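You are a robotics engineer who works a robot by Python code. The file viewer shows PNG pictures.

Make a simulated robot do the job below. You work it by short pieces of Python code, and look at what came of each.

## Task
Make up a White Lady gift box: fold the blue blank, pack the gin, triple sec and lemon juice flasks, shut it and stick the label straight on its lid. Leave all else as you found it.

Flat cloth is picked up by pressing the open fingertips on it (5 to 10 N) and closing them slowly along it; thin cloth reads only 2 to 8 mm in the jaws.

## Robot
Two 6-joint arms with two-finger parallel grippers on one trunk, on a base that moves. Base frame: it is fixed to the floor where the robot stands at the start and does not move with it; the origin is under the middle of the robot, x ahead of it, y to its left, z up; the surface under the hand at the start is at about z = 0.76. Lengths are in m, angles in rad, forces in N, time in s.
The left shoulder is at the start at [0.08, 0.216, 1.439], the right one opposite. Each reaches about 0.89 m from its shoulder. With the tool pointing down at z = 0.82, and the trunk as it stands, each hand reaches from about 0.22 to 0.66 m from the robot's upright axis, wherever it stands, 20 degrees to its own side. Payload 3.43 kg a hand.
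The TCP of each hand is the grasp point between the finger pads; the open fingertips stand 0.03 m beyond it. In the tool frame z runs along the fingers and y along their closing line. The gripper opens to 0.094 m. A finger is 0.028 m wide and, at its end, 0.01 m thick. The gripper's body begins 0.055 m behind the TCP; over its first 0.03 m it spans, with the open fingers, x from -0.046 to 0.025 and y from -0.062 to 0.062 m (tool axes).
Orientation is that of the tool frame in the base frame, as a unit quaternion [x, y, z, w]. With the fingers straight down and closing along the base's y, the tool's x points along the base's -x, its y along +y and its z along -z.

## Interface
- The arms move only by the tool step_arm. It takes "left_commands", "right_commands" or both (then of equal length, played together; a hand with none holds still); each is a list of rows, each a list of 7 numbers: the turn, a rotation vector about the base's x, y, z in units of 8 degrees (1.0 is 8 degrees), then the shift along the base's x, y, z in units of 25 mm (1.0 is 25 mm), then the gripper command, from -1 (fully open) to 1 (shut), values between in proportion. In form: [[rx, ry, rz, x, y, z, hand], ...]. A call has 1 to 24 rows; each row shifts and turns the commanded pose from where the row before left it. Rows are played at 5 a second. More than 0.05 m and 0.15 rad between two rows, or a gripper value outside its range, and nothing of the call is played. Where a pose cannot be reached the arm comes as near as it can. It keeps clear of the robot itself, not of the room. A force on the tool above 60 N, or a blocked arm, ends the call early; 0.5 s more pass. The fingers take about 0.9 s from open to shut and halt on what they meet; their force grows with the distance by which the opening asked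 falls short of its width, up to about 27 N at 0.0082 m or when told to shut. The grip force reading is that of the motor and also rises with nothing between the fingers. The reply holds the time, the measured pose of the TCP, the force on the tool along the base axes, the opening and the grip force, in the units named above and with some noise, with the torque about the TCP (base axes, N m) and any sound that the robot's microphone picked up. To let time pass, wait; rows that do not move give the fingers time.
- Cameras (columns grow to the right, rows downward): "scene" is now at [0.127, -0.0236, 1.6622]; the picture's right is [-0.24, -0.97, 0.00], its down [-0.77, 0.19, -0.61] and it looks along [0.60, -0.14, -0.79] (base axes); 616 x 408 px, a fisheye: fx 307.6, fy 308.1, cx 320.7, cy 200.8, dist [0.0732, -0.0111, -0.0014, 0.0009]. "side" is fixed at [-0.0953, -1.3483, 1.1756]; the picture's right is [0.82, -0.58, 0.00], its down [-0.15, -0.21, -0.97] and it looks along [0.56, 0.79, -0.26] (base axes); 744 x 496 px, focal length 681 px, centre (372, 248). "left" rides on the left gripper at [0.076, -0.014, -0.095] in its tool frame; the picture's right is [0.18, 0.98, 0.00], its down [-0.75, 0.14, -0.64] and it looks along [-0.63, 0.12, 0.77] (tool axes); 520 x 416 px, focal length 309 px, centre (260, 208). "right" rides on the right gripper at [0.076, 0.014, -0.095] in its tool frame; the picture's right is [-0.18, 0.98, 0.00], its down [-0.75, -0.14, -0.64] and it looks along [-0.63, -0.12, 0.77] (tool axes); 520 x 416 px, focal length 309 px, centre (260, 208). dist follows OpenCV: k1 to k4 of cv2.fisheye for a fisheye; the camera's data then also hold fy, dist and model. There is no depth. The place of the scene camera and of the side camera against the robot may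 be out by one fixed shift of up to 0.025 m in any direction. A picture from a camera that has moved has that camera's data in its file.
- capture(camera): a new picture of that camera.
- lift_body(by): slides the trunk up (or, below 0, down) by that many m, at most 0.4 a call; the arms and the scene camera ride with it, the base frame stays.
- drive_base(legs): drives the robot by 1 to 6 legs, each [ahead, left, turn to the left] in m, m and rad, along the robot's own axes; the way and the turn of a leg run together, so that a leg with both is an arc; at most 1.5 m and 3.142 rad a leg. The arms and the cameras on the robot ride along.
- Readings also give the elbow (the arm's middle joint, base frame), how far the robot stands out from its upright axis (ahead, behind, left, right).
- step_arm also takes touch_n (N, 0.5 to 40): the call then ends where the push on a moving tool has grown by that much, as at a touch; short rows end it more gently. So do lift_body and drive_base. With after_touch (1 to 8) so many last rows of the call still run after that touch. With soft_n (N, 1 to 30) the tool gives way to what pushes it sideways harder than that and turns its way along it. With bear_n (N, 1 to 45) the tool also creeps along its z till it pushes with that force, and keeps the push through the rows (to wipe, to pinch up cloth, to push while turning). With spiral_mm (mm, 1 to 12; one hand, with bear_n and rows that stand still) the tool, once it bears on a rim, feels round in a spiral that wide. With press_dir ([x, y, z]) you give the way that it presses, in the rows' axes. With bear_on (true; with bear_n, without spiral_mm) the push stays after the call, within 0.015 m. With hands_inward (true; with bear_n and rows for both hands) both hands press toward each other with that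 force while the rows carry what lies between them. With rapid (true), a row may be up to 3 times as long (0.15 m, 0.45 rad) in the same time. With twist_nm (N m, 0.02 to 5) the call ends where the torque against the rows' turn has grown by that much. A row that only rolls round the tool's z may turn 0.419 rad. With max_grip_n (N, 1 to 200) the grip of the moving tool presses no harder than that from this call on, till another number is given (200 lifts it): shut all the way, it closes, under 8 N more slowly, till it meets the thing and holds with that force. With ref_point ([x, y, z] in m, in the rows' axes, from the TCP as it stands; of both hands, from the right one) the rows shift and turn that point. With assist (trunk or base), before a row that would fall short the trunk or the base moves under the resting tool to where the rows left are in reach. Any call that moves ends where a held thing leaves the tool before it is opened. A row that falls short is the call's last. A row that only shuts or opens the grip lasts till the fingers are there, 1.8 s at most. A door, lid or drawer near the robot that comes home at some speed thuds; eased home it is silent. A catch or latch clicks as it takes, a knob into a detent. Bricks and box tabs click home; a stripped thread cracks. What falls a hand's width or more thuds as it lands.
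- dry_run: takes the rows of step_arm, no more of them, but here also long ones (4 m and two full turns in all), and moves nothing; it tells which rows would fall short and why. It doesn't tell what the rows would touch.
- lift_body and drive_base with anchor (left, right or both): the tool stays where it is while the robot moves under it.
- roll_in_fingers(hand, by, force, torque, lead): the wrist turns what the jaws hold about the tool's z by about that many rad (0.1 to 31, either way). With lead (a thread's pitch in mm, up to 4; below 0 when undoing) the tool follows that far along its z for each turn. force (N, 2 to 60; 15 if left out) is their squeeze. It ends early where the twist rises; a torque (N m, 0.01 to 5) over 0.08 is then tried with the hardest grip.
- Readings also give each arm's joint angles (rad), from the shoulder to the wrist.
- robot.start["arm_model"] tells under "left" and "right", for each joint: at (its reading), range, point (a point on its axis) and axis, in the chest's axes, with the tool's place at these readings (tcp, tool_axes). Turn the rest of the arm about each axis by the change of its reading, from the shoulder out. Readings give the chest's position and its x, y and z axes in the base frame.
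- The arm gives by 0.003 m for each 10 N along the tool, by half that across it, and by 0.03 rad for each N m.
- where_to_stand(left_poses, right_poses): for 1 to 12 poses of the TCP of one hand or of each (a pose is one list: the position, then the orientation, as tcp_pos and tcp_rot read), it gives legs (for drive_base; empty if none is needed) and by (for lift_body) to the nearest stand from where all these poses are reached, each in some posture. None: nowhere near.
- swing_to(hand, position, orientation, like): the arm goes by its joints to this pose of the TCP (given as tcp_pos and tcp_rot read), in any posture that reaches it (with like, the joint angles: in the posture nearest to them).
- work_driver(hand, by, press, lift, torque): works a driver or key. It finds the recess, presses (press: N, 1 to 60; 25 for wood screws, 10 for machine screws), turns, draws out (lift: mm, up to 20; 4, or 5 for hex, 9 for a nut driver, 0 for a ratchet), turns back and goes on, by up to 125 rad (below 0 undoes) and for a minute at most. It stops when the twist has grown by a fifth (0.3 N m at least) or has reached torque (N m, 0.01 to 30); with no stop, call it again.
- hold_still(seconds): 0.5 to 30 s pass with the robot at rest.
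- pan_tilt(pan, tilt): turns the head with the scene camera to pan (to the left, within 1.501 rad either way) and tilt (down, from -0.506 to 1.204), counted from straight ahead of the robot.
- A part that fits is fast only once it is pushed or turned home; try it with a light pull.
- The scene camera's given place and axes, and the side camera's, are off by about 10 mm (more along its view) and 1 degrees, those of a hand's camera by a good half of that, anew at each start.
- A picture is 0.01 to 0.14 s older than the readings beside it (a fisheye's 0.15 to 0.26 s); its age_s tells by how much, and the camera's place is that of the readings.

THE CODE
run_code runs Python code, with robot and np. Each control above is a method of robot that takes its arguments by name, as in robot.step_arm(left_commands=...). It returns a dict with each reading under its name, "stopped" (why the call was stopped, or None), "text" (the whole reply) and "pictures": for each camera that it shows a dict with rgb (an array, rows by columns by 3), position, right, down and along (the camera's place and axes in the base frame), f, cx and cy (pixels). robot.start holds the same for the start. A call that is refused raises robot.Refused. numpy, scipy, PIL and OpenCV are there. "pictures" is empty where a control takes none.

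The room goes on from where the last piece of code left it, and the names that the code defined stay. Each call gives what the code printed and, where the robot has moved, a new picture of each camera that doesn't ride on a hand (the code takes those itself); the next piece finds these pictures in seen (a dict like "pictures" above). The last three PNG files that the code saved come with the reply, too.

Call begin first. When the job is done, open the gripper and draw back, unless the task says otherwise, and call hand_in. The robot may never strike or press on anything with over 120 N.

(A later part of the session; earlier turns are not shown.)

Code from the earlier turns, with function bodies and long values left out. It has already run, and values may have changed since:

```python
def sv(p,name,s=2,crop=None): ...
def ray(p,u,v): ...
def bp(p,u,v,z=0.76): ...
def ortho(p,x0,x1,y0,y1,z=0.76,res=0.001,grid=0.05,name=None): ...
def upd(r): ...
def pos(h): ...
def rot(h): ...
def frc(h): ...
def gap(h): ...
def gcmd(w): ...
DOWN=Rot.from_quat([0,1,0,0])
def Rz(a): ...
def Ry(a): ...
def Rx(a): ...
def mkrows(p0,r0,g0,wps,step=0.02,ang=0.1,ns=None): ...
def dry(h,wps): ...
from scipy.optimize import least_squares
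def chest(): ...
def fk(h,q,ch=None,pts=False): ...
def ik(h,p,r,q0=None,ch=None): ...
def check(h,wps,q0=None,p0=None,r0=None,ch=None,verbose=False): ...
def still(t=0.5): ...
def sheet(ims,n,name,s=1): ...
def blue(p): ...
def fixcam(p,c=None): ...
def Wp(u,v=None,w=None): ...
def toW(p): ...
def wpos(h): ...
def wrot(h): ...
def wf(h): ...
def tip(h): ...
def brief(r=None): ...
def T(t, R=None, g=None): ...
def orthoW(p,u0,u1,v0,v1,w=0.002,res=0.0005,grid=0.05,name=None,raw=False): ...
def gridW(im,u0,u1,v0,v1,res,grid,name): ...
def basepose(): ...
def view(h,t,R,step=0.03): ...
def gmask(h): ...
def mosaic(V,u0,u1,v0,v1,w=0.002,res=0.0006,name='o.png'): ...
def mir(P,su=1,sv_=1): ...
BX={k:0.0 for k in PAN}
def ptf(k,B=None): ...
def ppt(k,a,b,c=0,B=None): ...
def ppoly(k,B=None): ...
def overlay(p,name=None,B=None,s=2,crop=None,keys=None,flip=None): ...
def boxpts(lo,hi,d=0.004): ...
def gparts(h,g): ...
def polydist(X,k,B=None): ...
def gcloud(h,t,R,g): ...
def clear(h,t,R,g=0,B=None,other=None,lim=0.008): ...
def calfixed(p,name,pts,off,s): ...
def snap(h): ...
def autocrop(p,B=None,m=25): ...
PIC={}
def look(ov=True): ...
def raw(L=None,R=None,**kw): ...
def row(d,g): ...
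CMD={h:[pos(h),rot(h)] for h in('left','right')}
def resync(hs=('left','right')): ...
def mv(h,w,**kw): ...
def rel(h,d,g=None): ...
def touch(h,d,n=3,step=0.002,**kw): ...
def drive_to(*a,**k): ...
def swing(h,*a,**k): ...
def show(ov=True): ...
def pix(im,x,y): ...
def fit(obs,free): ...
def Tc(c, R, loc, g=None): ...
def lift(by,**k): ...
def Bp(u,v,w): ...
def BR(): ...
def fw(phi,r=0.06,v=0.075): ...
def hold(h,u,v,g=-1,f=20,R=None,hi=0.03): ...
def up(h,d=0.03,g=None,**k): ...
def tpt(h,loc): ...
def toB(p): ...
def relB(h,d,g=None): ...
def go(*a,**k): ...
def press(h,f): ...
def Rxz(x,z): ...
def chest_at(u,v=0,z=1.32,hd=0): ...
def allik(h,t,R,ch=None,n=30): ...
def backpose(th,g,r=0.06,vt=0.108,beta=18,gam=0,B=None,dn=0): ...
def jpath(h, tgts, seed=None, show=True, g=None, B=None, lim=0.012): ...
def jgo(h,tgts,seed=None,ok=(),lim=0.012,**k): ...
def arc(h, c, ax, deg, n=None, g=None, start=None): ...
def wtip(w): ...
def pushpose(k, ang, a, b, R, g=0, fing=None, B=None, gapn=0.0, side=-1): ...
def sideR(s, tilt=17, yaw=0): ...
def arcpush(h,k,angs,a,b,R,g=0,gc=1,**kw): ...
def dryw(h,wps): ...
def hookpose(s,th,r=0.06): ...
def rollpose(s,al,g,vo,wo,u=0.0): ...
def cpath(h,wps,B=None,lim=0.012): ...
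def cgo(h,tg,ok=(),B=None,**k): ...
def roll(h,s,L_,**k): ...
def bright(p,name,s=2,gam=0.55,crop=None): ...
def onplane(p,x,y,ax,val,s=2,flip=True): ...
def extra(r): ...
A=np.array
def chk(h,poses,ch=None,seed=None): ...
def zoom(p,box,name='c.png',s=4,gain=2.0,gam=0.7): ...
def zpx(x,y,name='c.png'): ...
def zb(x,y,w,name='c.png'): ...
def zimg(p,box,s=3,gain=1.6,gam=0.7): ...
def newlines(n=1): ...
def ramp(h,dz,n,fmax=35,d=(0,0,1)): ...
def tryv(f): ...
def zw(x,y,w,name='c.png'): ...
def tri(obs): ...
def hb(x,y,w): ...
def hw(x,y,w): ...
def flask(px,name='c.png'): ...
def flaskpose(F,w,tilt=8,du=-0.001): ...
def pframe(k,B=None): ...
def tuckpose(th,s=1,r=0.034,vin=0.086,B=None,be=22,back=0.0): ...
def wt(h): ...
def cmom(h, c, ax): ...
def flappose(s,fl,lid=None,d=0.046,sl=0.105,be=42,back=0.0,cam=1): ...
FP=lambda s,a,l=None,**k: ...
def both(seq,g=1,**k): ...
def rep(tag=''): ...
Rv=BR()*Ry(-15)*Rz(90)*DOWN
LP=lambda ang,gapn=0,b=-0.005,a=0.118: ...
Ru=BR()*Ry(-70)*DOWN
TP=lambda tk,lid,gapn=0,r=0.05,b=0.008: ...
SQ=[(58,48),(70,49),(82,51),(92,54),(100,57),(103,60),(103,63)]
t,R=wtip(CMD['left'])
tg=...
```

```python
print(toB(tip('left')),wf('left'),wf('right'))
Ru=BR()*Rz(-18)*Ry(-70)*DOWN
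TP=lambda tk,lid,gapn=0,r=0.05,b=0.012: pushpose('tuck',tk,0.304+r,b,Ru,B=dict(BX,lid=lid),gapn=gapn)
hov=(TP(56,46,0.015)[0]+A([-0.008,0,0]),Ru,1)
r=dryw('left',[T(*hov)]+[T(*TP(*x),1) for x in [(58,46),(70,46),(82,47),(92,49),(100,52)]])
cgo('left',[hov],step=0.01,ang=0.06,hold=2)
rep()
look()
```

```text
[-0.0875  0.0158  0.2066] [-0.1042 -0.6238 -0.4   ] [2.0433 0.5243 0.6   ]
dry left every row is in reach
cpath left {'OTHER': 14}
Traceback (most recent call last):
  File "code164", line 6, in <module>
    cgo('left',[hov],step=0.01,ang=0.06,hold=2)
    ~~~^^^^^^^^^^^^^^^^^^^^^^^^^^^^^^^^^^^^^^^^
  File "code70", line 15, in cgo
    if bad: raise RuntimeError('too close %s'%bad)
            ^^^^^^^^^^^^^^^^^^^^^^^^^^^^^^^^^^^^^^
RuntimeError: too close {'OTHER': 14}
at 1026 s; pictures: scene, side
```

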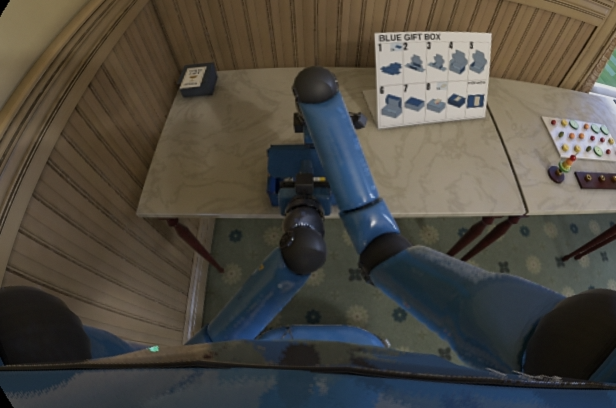

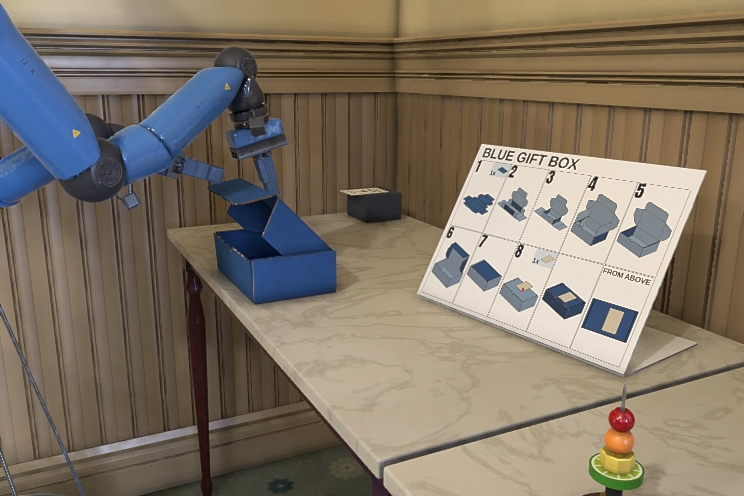

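```python
hov=(TP(56,46,0.006)[0]+A([-0.006,0,0]),Ru,1)
cgo('left',[hov],ok=('OTHER','tuck'),step=0.008,ang=0.06,hold=1)
rep()
for tk,l in [(58,46),(66,46),(74,46),(82,46.5)]:
    mv('left',T(*TP(tk,l),1),step=0.004,hold=2,quiet=True); rep((tk,l))
BX['tuck']=80
look()
```

```text
cpath left {'OTHER': 18, 'f+-tuck': 9, 'f--tuck': 9}
 0.0 0.0001 FL [ 0.6  0.2 -0.3] FR [0.9 0.  1. ] TL [0. 0. 0.] TR [-0.01 -0.02  0.01]
(58, 46) 0.0 0.0001 FL [ 0.7 -0.1 -0.1] FR [ 0.9 -0.2  1.2] TL [-0.01  0.01  0.02] TR [-0.01 -0.03  0.01]
(66, 46) 0.0 0.0001 FL [-0.4 -0.1  0.9] FR [ 0.6 -0.4  0.4] TL [-0.01 -0.   -0.04] TR [ 0.03 -0.02  0.01]
(74, 46) 0.0 0.0001 FL [ 0.2 -0.3  0.8] FR [-0.4  0.8 -0.6] TL [ 0.   -0.01 -0.01] TR [0.02 0.   0.01]
(82, 46.5) 0.0 0.0001 FL [-0.1  0.6  2.5] FR [-0.3 -0.5 -0.1] TL [ 0.05 -0.02 -0.03] TR [ 0.01 -0.04 -0.01]
at 1032 s; pictures: scene, side, h.png, s.png, d.png
```

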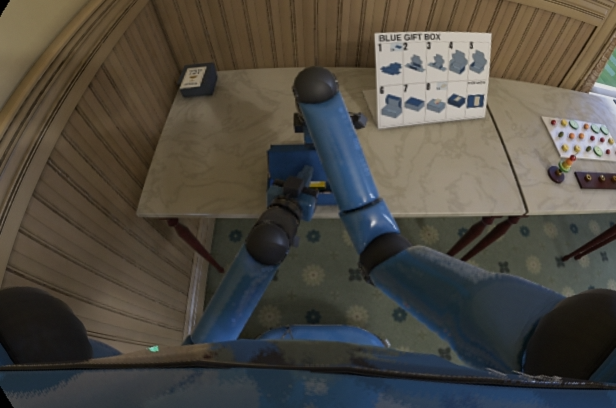

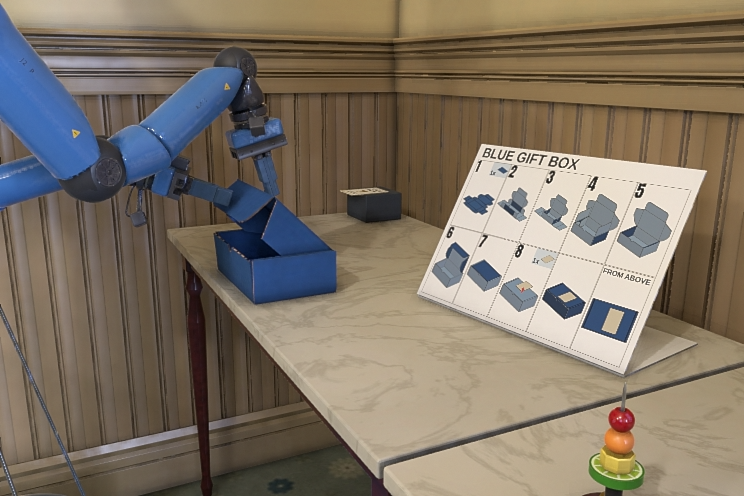

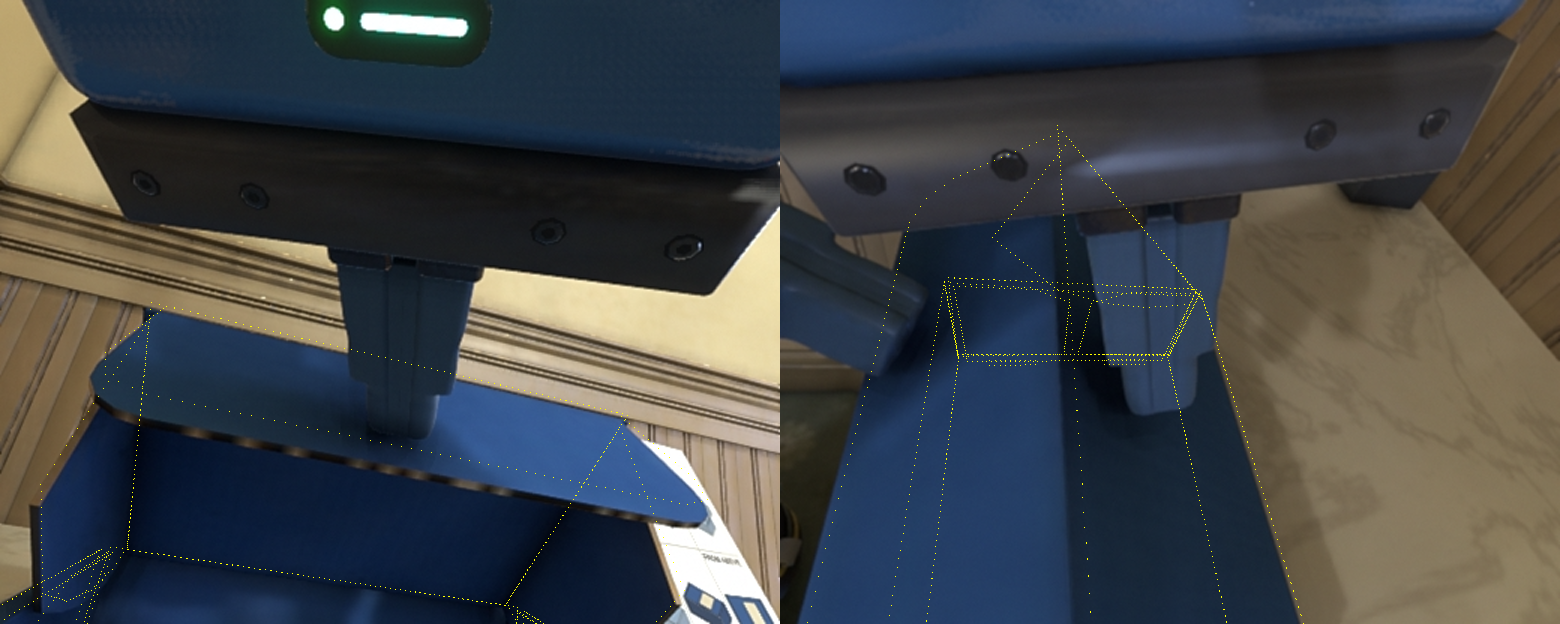

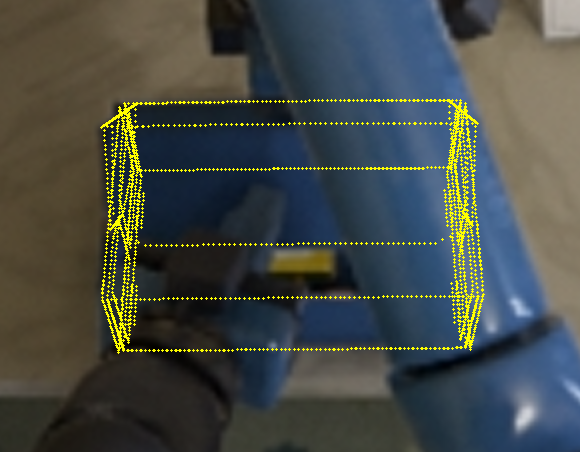

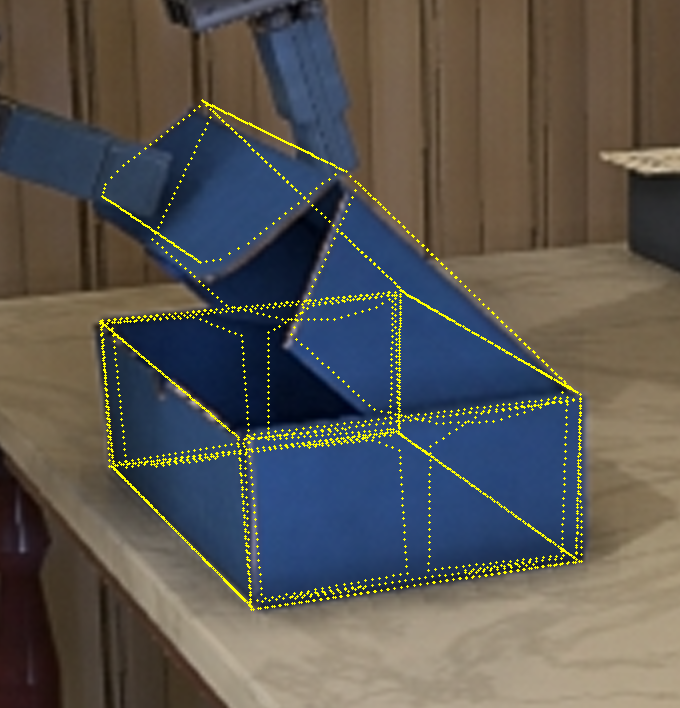

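```python
def step2(tk,l,**k):
    go(L=T(*TP(tk,l),1),R=T(*LP(l+1.5),1),step=0.003,hold=2,quiet=True,**k); rep((tk,l)); BX['tuck']=tk; BX['lid']=l
for tk,l in [(87,49),(93,52),(98,55),(101,58),(102,61)]:
    step2(tk,l)
    if max(np.linalg.norm(wf('left')),np.linalg.norm(wf('right')))>12: break
look()
```

```text
(87, 49) 0.0 0.0001 FL [-2.1  0.2  0.4] FR [ 0.4 -0.5 -0.7] TL [0.02 0.04 0.02] TR [-0.01 -0.02  0.06]
(93, 52) 0.0 0.0001 FL [-2.3  0.3  2.1] FR [-0.1  0.5 -1.2] TL [-0.   -0.05  0.01] TR [0.01 0.   0.01]
(98, 55) 0.0 0.0001 FL [-2.9 -0.9  2. ] FR [ 0.4  0.6 -0.7] TL [0.01 0.04 0.01] TR [ 0.04 -0.    0.03]
(101, 58) 0.0 0.0001 FL [-2.  -0.1  2. ] FR [-0.3  1.3  0. ] TL [ 0.02  0.01 -0.01] TR [-0.01  0.03  0.02]
(102, 61) 0.0 0.0001 FL [-1.7 -0.7  1.2] FR [-0.2 -0.1  0.3] TL [-0.02 -0.03  0.01] TR [-0.01 -0.01  0.  ]
at 1039 s; pictures: scene, side, h.png, s.png, d.png
```

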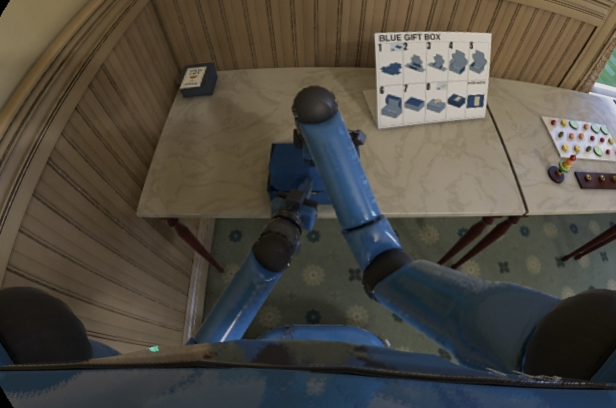

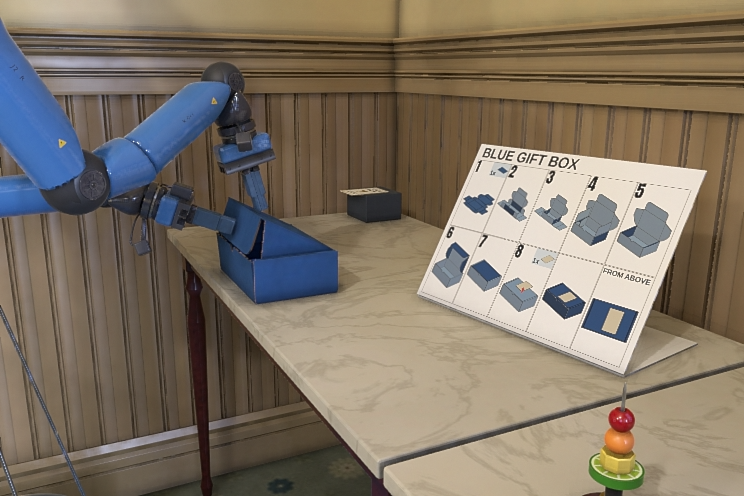

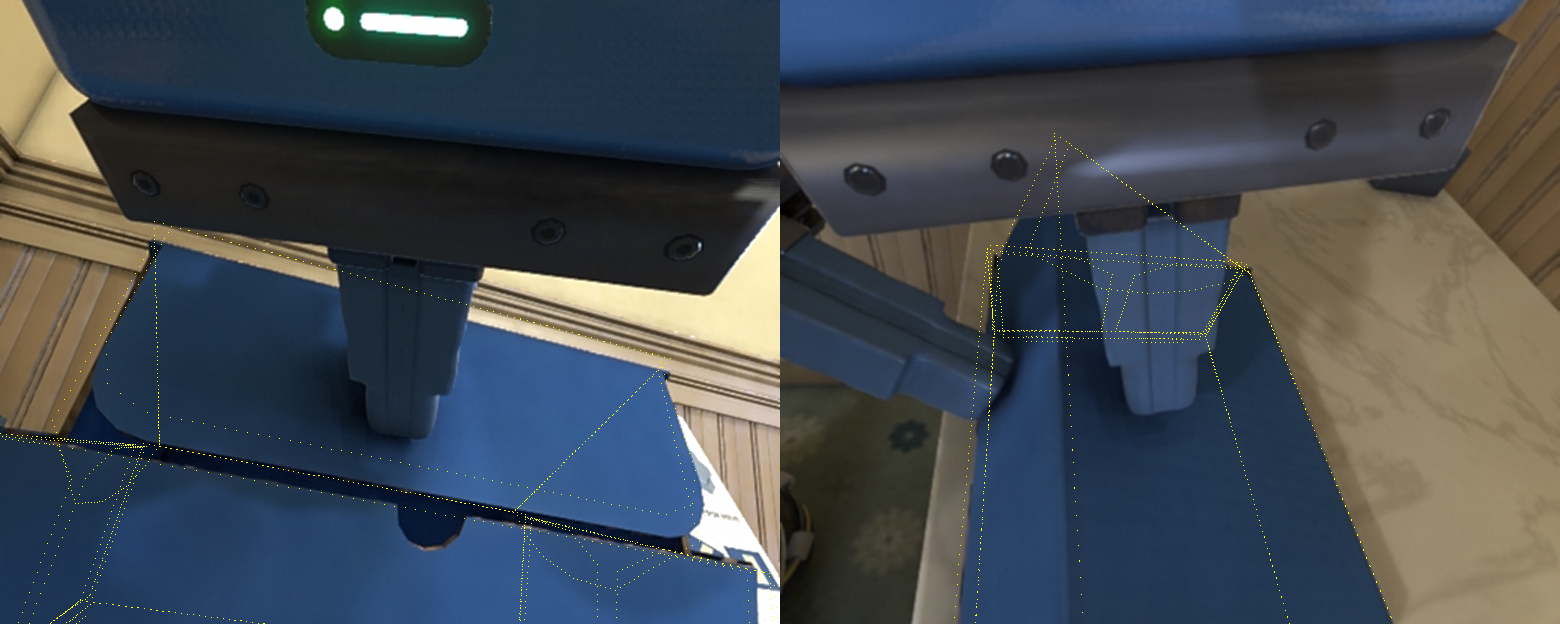

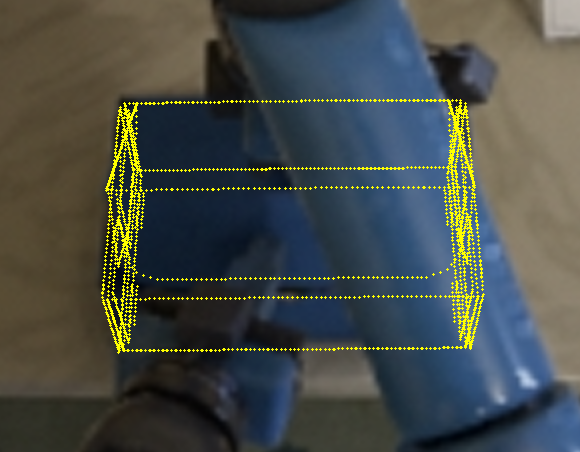

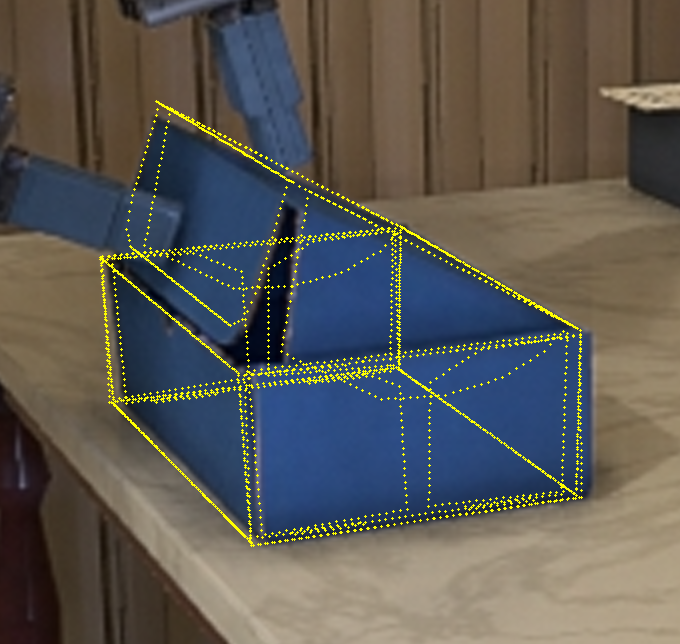

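```python
zoom(PIC['left'],(0,140,520,416),s=3,gain=1.8,name='c.png')
sv(PIC['side'],'e.png',8,(205,185,350,310))
```

```text
at 1039 s; pictures: c.png, e.png
```

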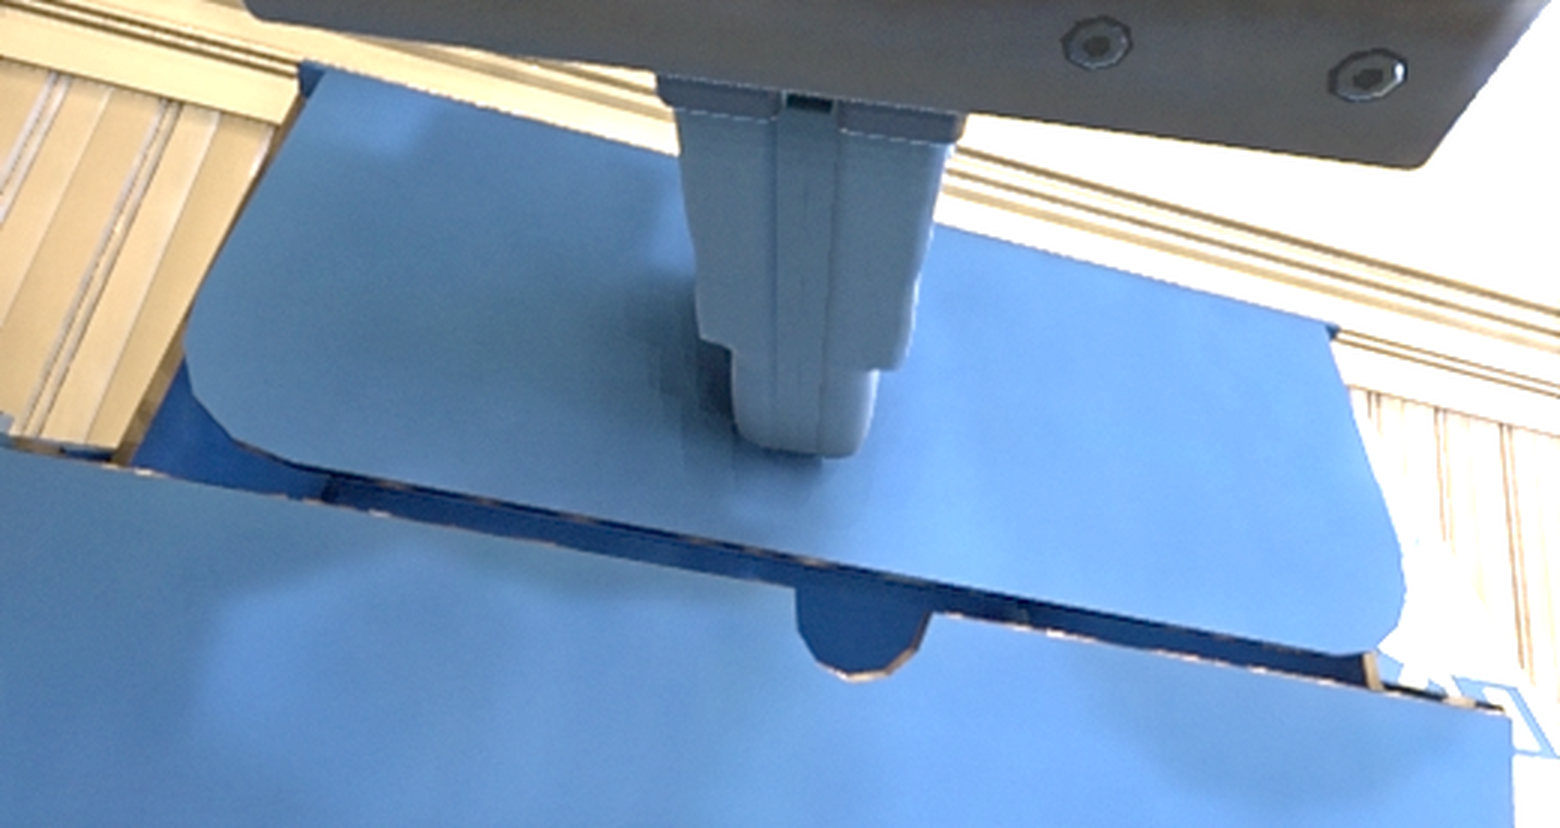

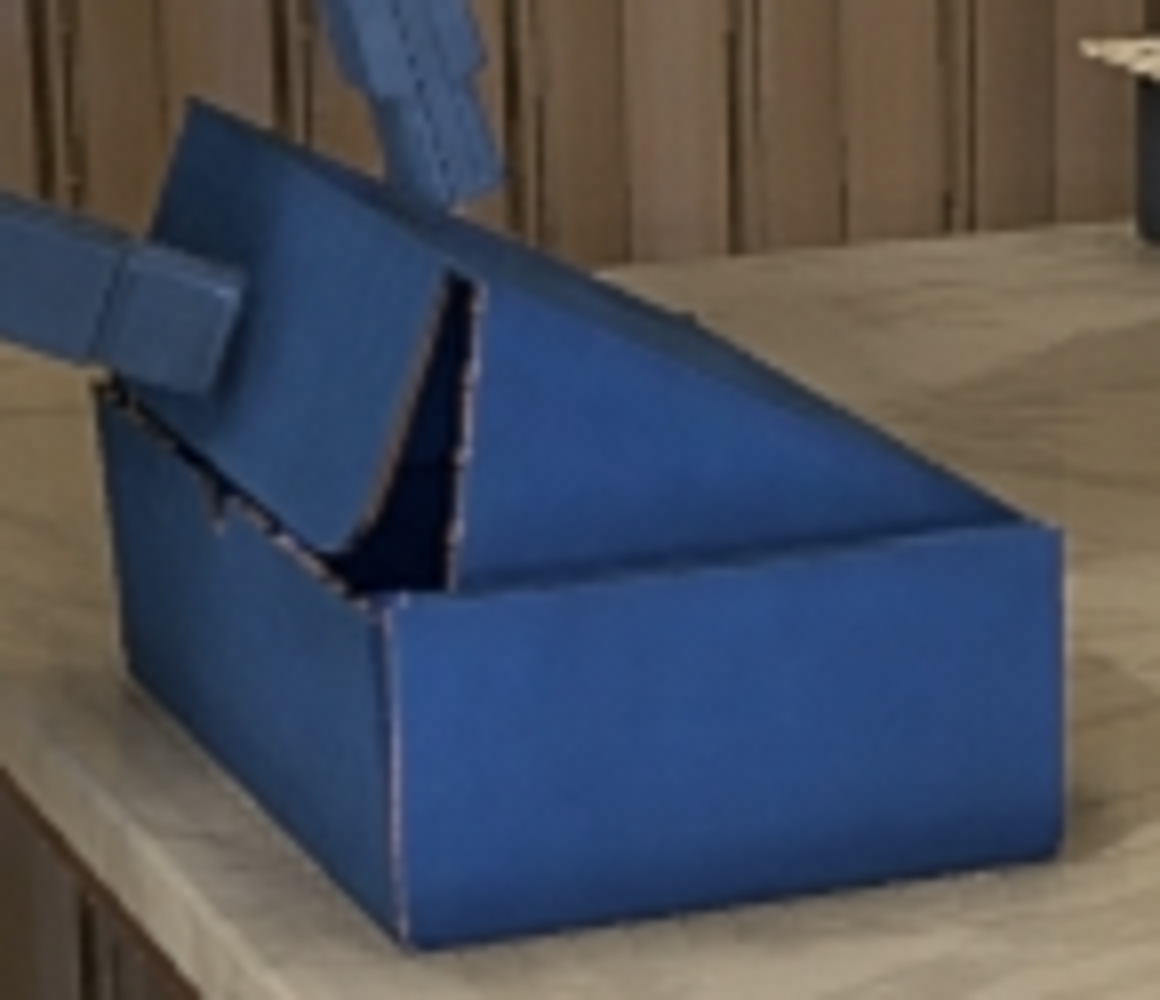

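```python
def fit2(obs,free,apply=True):
    def f(x):
        B=dict(BX); B.update(zip(free,x)); e=[]
        for k,a,b,c,(p,u,v),wg in obs:
            P=Wp(ppt(k,a,b,c,B)); d=ray(p,u,v); d=d/np.linalg.norm(d); q=P-p['position']; e.append((q-d*(q@d))*1000*wg)
        return np.ravel(e)
    r=least_squares(f,[float(BX[k]) for k in free],x_scale=[0.001 if k in('u','v') else 1 for k in free])
    if apply: BX.update(zip(free,r.x))
    print({k:round(float(x),4) for k,x in zip(free,r.x)},'res',np.linalg.norm(r.fun.reshape(-1,3),axis=1).round(1))
sd=lambda x,y:(PIC['side'],205+x/8,185+y/8)
o=-0.0014
obs=[('lid',.304,.11,o,zpx(299,62),1),('lid',.304,-.11,o,zpx(1339,326),1),('tuck',.374,.085,o,zpx(290,463),.5),('tuck',.374,-.085,o,zpx(1345,657),.5),('front',-.153,-.1185,o,zpx(1510,718),1),('front',-.153,0,o,zpx(864,601),1),
('lid',.304,.11,o,sd(192,98),.6),('lid',.304,-.11,o,sd(465,272),.6),('tuck',.374,-.085,o,sd(325,552),.6),('front',-.153,.1185,o,sd(92,385),.6),('front',-.153,-.1185,o,sd(372,603),.6),('sR',-.0775,-.121,o,sd(408,948),.6),('sR',.0775,-.121,o,sd(1060,858),.6),('sR',.0775,-.199,o,sd(1062,528),.6)]
fit2(obs,['u','v','yaw','lid','tuck','front','back'])
print('tuck tip',toB(ppt('tuck',.374,0,o)),'wall inner top',toB(ppt('front',-.153,0,-o)),'left tip',toB(tip('left')),toB(TP(BX['tuck'],BX['lid'])[0]),'right',toB(tip('right')),toB(LP(BX['lid'])[0]))
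show()
```

```text
{'u': -0.0387, 'v': -0.0649, 'yaw': 0.7368, 'lid': 64.6732, 'tuck': 96.836, 'front': 88.7116, 'back': 88.1189} res [1.  0.9 1.3 0.5 0.8 0.4 0.2 1.2 0.4 1.1 0.9 1.4 0.7 0.3]
tuck tip [-0.08   -0.      0.0824] wall inner top [-0.0768  0.      0.078 ] left tip [-0.0747  0.0115  0.1105] [-0.0762  0.012   0.1023] right [-0.025  -0.0041  0.1436] [-0.0221 -0.005   0.1402]
at 1039 s; pictures: h.png, s.png, d.png
```

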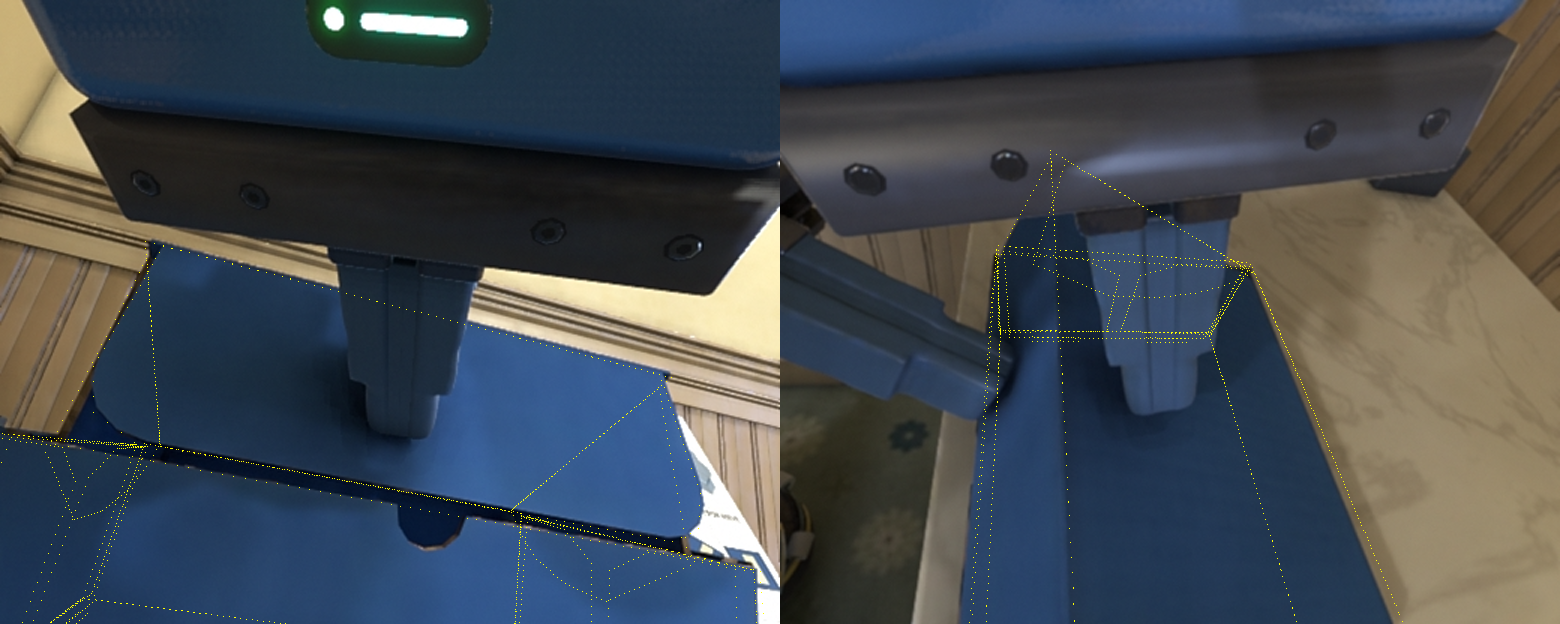

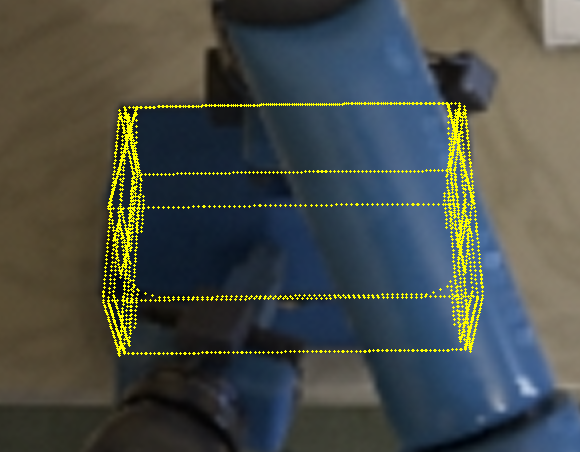

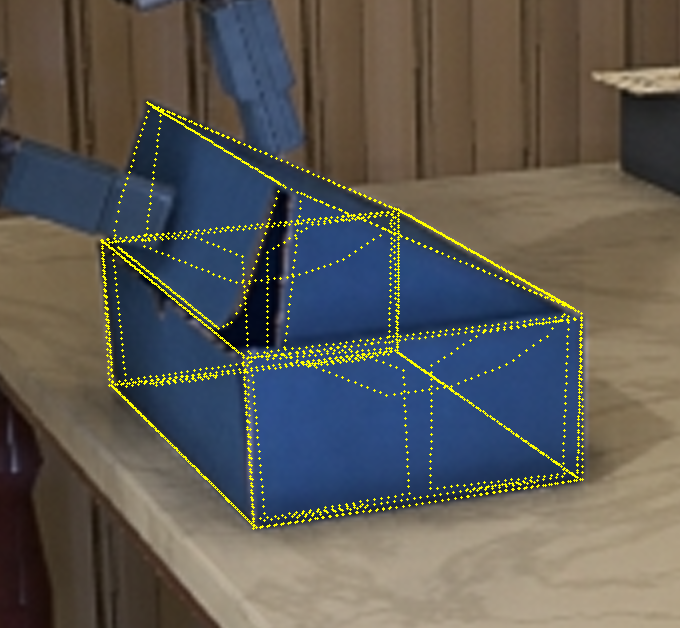

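```python
Rk=BR()*Ry(-6)*Rz(90)*DOWN
tg=[(Bp(0.0,-0.005,0.16),Rv,1),(Bp(0.11,0.008,0.13),BR()*Ry(-10)*Rz(90)*DOWN,1),(Bp(0.11,0.008,0.06),Rk,1)]
chk('right',[x[:2] for x in tg])
for du in (0.098,0.096,0.094,0.092): print(du,clear('right',Bp(du,0.008,0.06),Rk,0,lim=0.015))
cgo('right',tg,step=0.012,hold=1); rep()
mv('right',T(Bp(0.0945,0.008,0.06),Rk,1),step=0.003,hold=3,quiet=True); rep()
look()
```

```text
[-0.039 -0.07   0.16 ] [-0.44  0.5   0.    1.63 -0.11 -1.89 -1.19] 0.0000 wrist v -0.070
[ 0.071 -0.055  0.13 ] [-0.37  0.86  0.    0.88 -0.06 -1.58 -1.21] 0.0000 wrist v -0.056
[ 0.071 -0.055  0.06 ] [-0.37  1.07  0.    0.25 -0.04 -1.22 -1.21] 0.0000 wrist v -0.056
0.098 ['f+-back 5', 'f+-lid 5']
0.096 ['f+-back 4', 'f+-lid 4', 'f--back 15', 'f--lid 15']
0.094 ['f+-back 3', 'f+-lid 3', 'f--back 13', 'f--lid 13']
0.092 ['f+-back 1', 'f+-lid 1', 'f--back 11', 'f--lid 11']
cpath right {}
CHECK right row 7 / 8 p [ 0.5854 -0.219   0.8498] q [-0.37  1.07  0.    0.25 -0.04 -1.22 -1.21] err 0.0000
Traceback (most recent call last):
  File "code20", line 29, in mv
    def mv(h,w,**kw): return go(**{h[0].upper():w},**kw)
                             ~~^^^^^^^^^^^^^^^^^^^^^^^^^
  File "code34", line 4, in go
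    try: r=_go3(*a,**k)
           ~~~~^^^^^^^^
  File "code23", line 11, in go
    r=_go2(*a,**k)
  File "code20", line 9, in go
    if not check(h,w): raise RuntimeError('unreachable')
                       ^^^^^^^^^^^^^^^^^^^^^^^^^^^^^^^^^
RuntimeError: unreachable
at 1039 s; pictures: none, as the robot has not moved
```

```python
Rk=BR()*Ry(-17)*Rz(90)*DOWN
tg=[(Bp(0.0,-0.005,0.16),Rv,1),(Bp(0.108,0.008,0.125),Rk,1),(Bp(0.108,0.008,0.068),Rk,1)]
chk('right',[x[:2] for x in tg])
for du in (0.100,0.098,0.096,0.094): print(du,clear('right',Bp(du,0.008,0.068),Rk,0,lim=0.015))
cgo('right',tg,step=0.012,hold=1); rep()
mv('right',T(Bp(0.096,0.008,0.068),Rk,1),step=0.003,hold=3,quiet=True); rep()
look()
```

```text
[-0.039 -0.07   0.16 ] [-0.44  0.5   0.    1.63 -0.11 -1.89 -1.19] 0.0000 wrist v -0.070
[ 0.069 -0.055  0.125] [-0.39  0.75  0.    1.06 -0.11 -1.54 -1.2 ] 0.0000 wrist v -0.056
[ 0.069 -0.055  0.068] [-0.39  0.74  0.    0.9  -0.11 -1.37 -1.18] 0.0000 wrist v -0.056
0.1 ['f+-back 7', 'f+-lid 7']
0.098 ['f+-back 5', 'f+-lid 5', 'f--back 15', 'f--lid 15']
0.096 ['f+-back 3', 'f+-lid 3', 'f--back 13', 'f--lid 13']
0.094 ['f+-back 1', 'f+-lid 1', 'f--back 11', 'f--lid 11', 'body-lid 15']
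cpath right {'f+-back': 11, 'f+-lid': 11}
 0.0 0.0001 FL [-2.3 -0.3  0.9] FR [ 0.1  1.1 -0.4] TL [-0.    0.02 -0.03] TR [-0.01  0.02  0.03]
 0.0 0.0001 FL [-2.4  0.5  1.4] FR [-0.7  0.6  0.2] TL [0.03 0.01 0.01] TR [-0.03  0.02  0.02]
at 1044 s; pictures: scene, side, h.png, s.png, d.png
```

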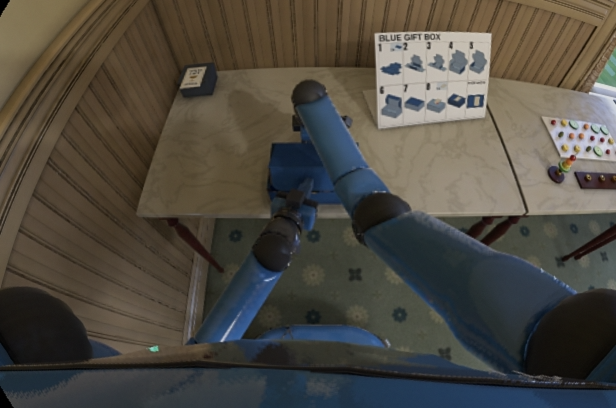

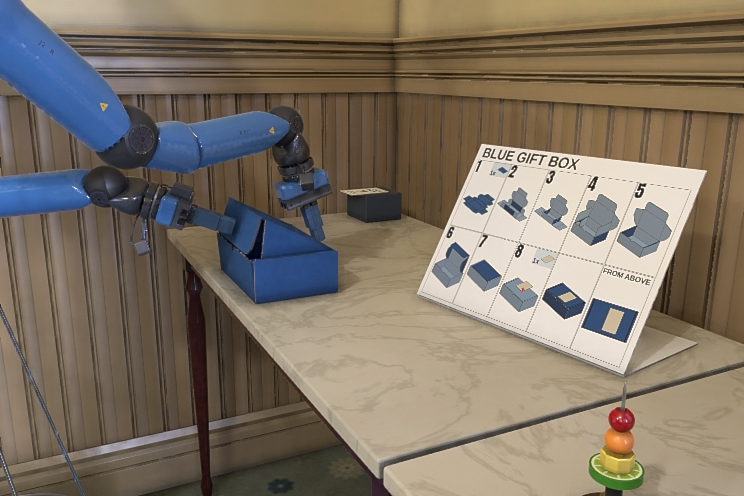

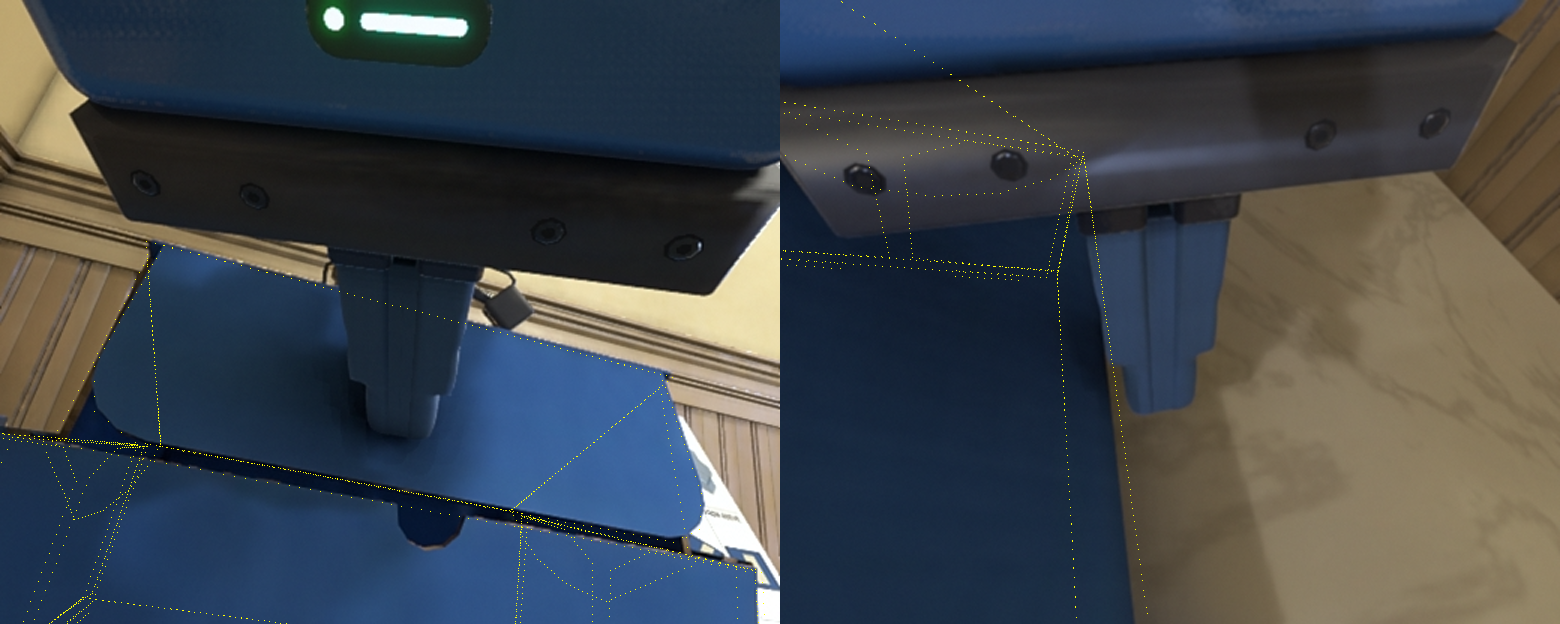

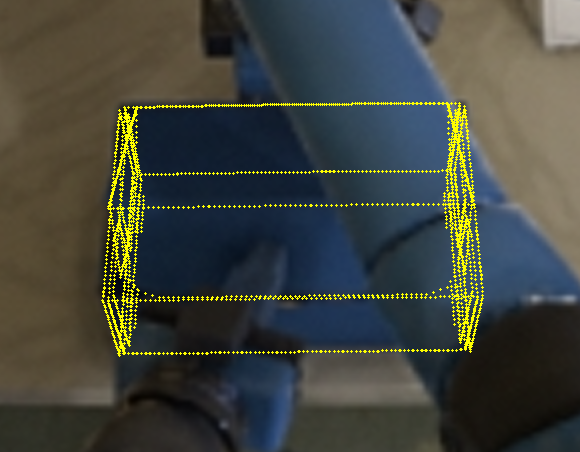

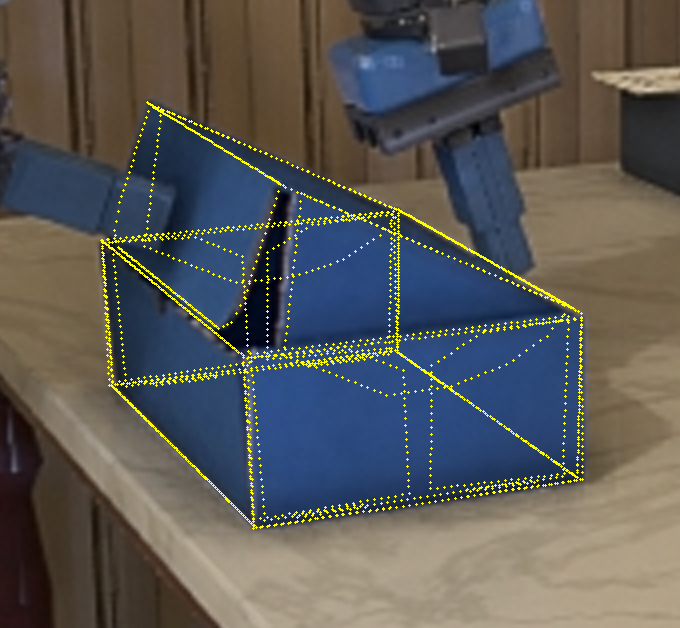

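```python
for du in (0.092,0.090,0.088,0.0865):
    mv('right',T(Bp(du,0.008,0.068),Rk,1),step=0.002,hold=4,quiet=True); rep(du); print(toB(tip('left')),toB(tip('right')))
look()
zoom(PIC['left'],(0,140,520,416),s=3,gain=1.8,name='c.png')
sv(PIC['side'],'e.png',8,(205,185,350,310))
```

```text
0.092 0.0 0.0001 FL [-2.3  1.5  1.3] FR [ 0.8 -0.8  0.2] TL [-0.    0.01  0.  ] TR [ 0.01 -0.01 -0.02]
[-0.0744  0.0117  0.1104] [0.0919 0.0089 0.069 ]
0.09 0.0 0.0001 FL [-1.9  0.7  0.5] FR [ 1.4 -1.1  0.5] TL [-0.03 -0.02 -0.01] TR [ 0.03  0.01 -0.04]
[-0.0745  0.0117  0.1103] [0.0908 0.0085 0.0684]
0.088 0.0 0.0001 FL [-2.3 -0.3  0.6] FR [3.6 0.2 0.4] TL [-0.02 -0.01  0.02] TR [-0.01 -0.06 -0.01]
[-0.0742  0.0116  0.1102] [0.0901 0.008  0.0691]
0.0865 0.0 0.0001 FL [-2.9  0.5  1.6] FR [ 4.   0.6 -0.2] TL [-0.02 -0.01  0.  ] TR [ 0.03 -0.07 -0.03]
[-0.0743  0.0117  0.1103] [0.0887 0.0094 0.0692]
at 1049 s; pictures: scene, side, d.png, c.png, e.png
```

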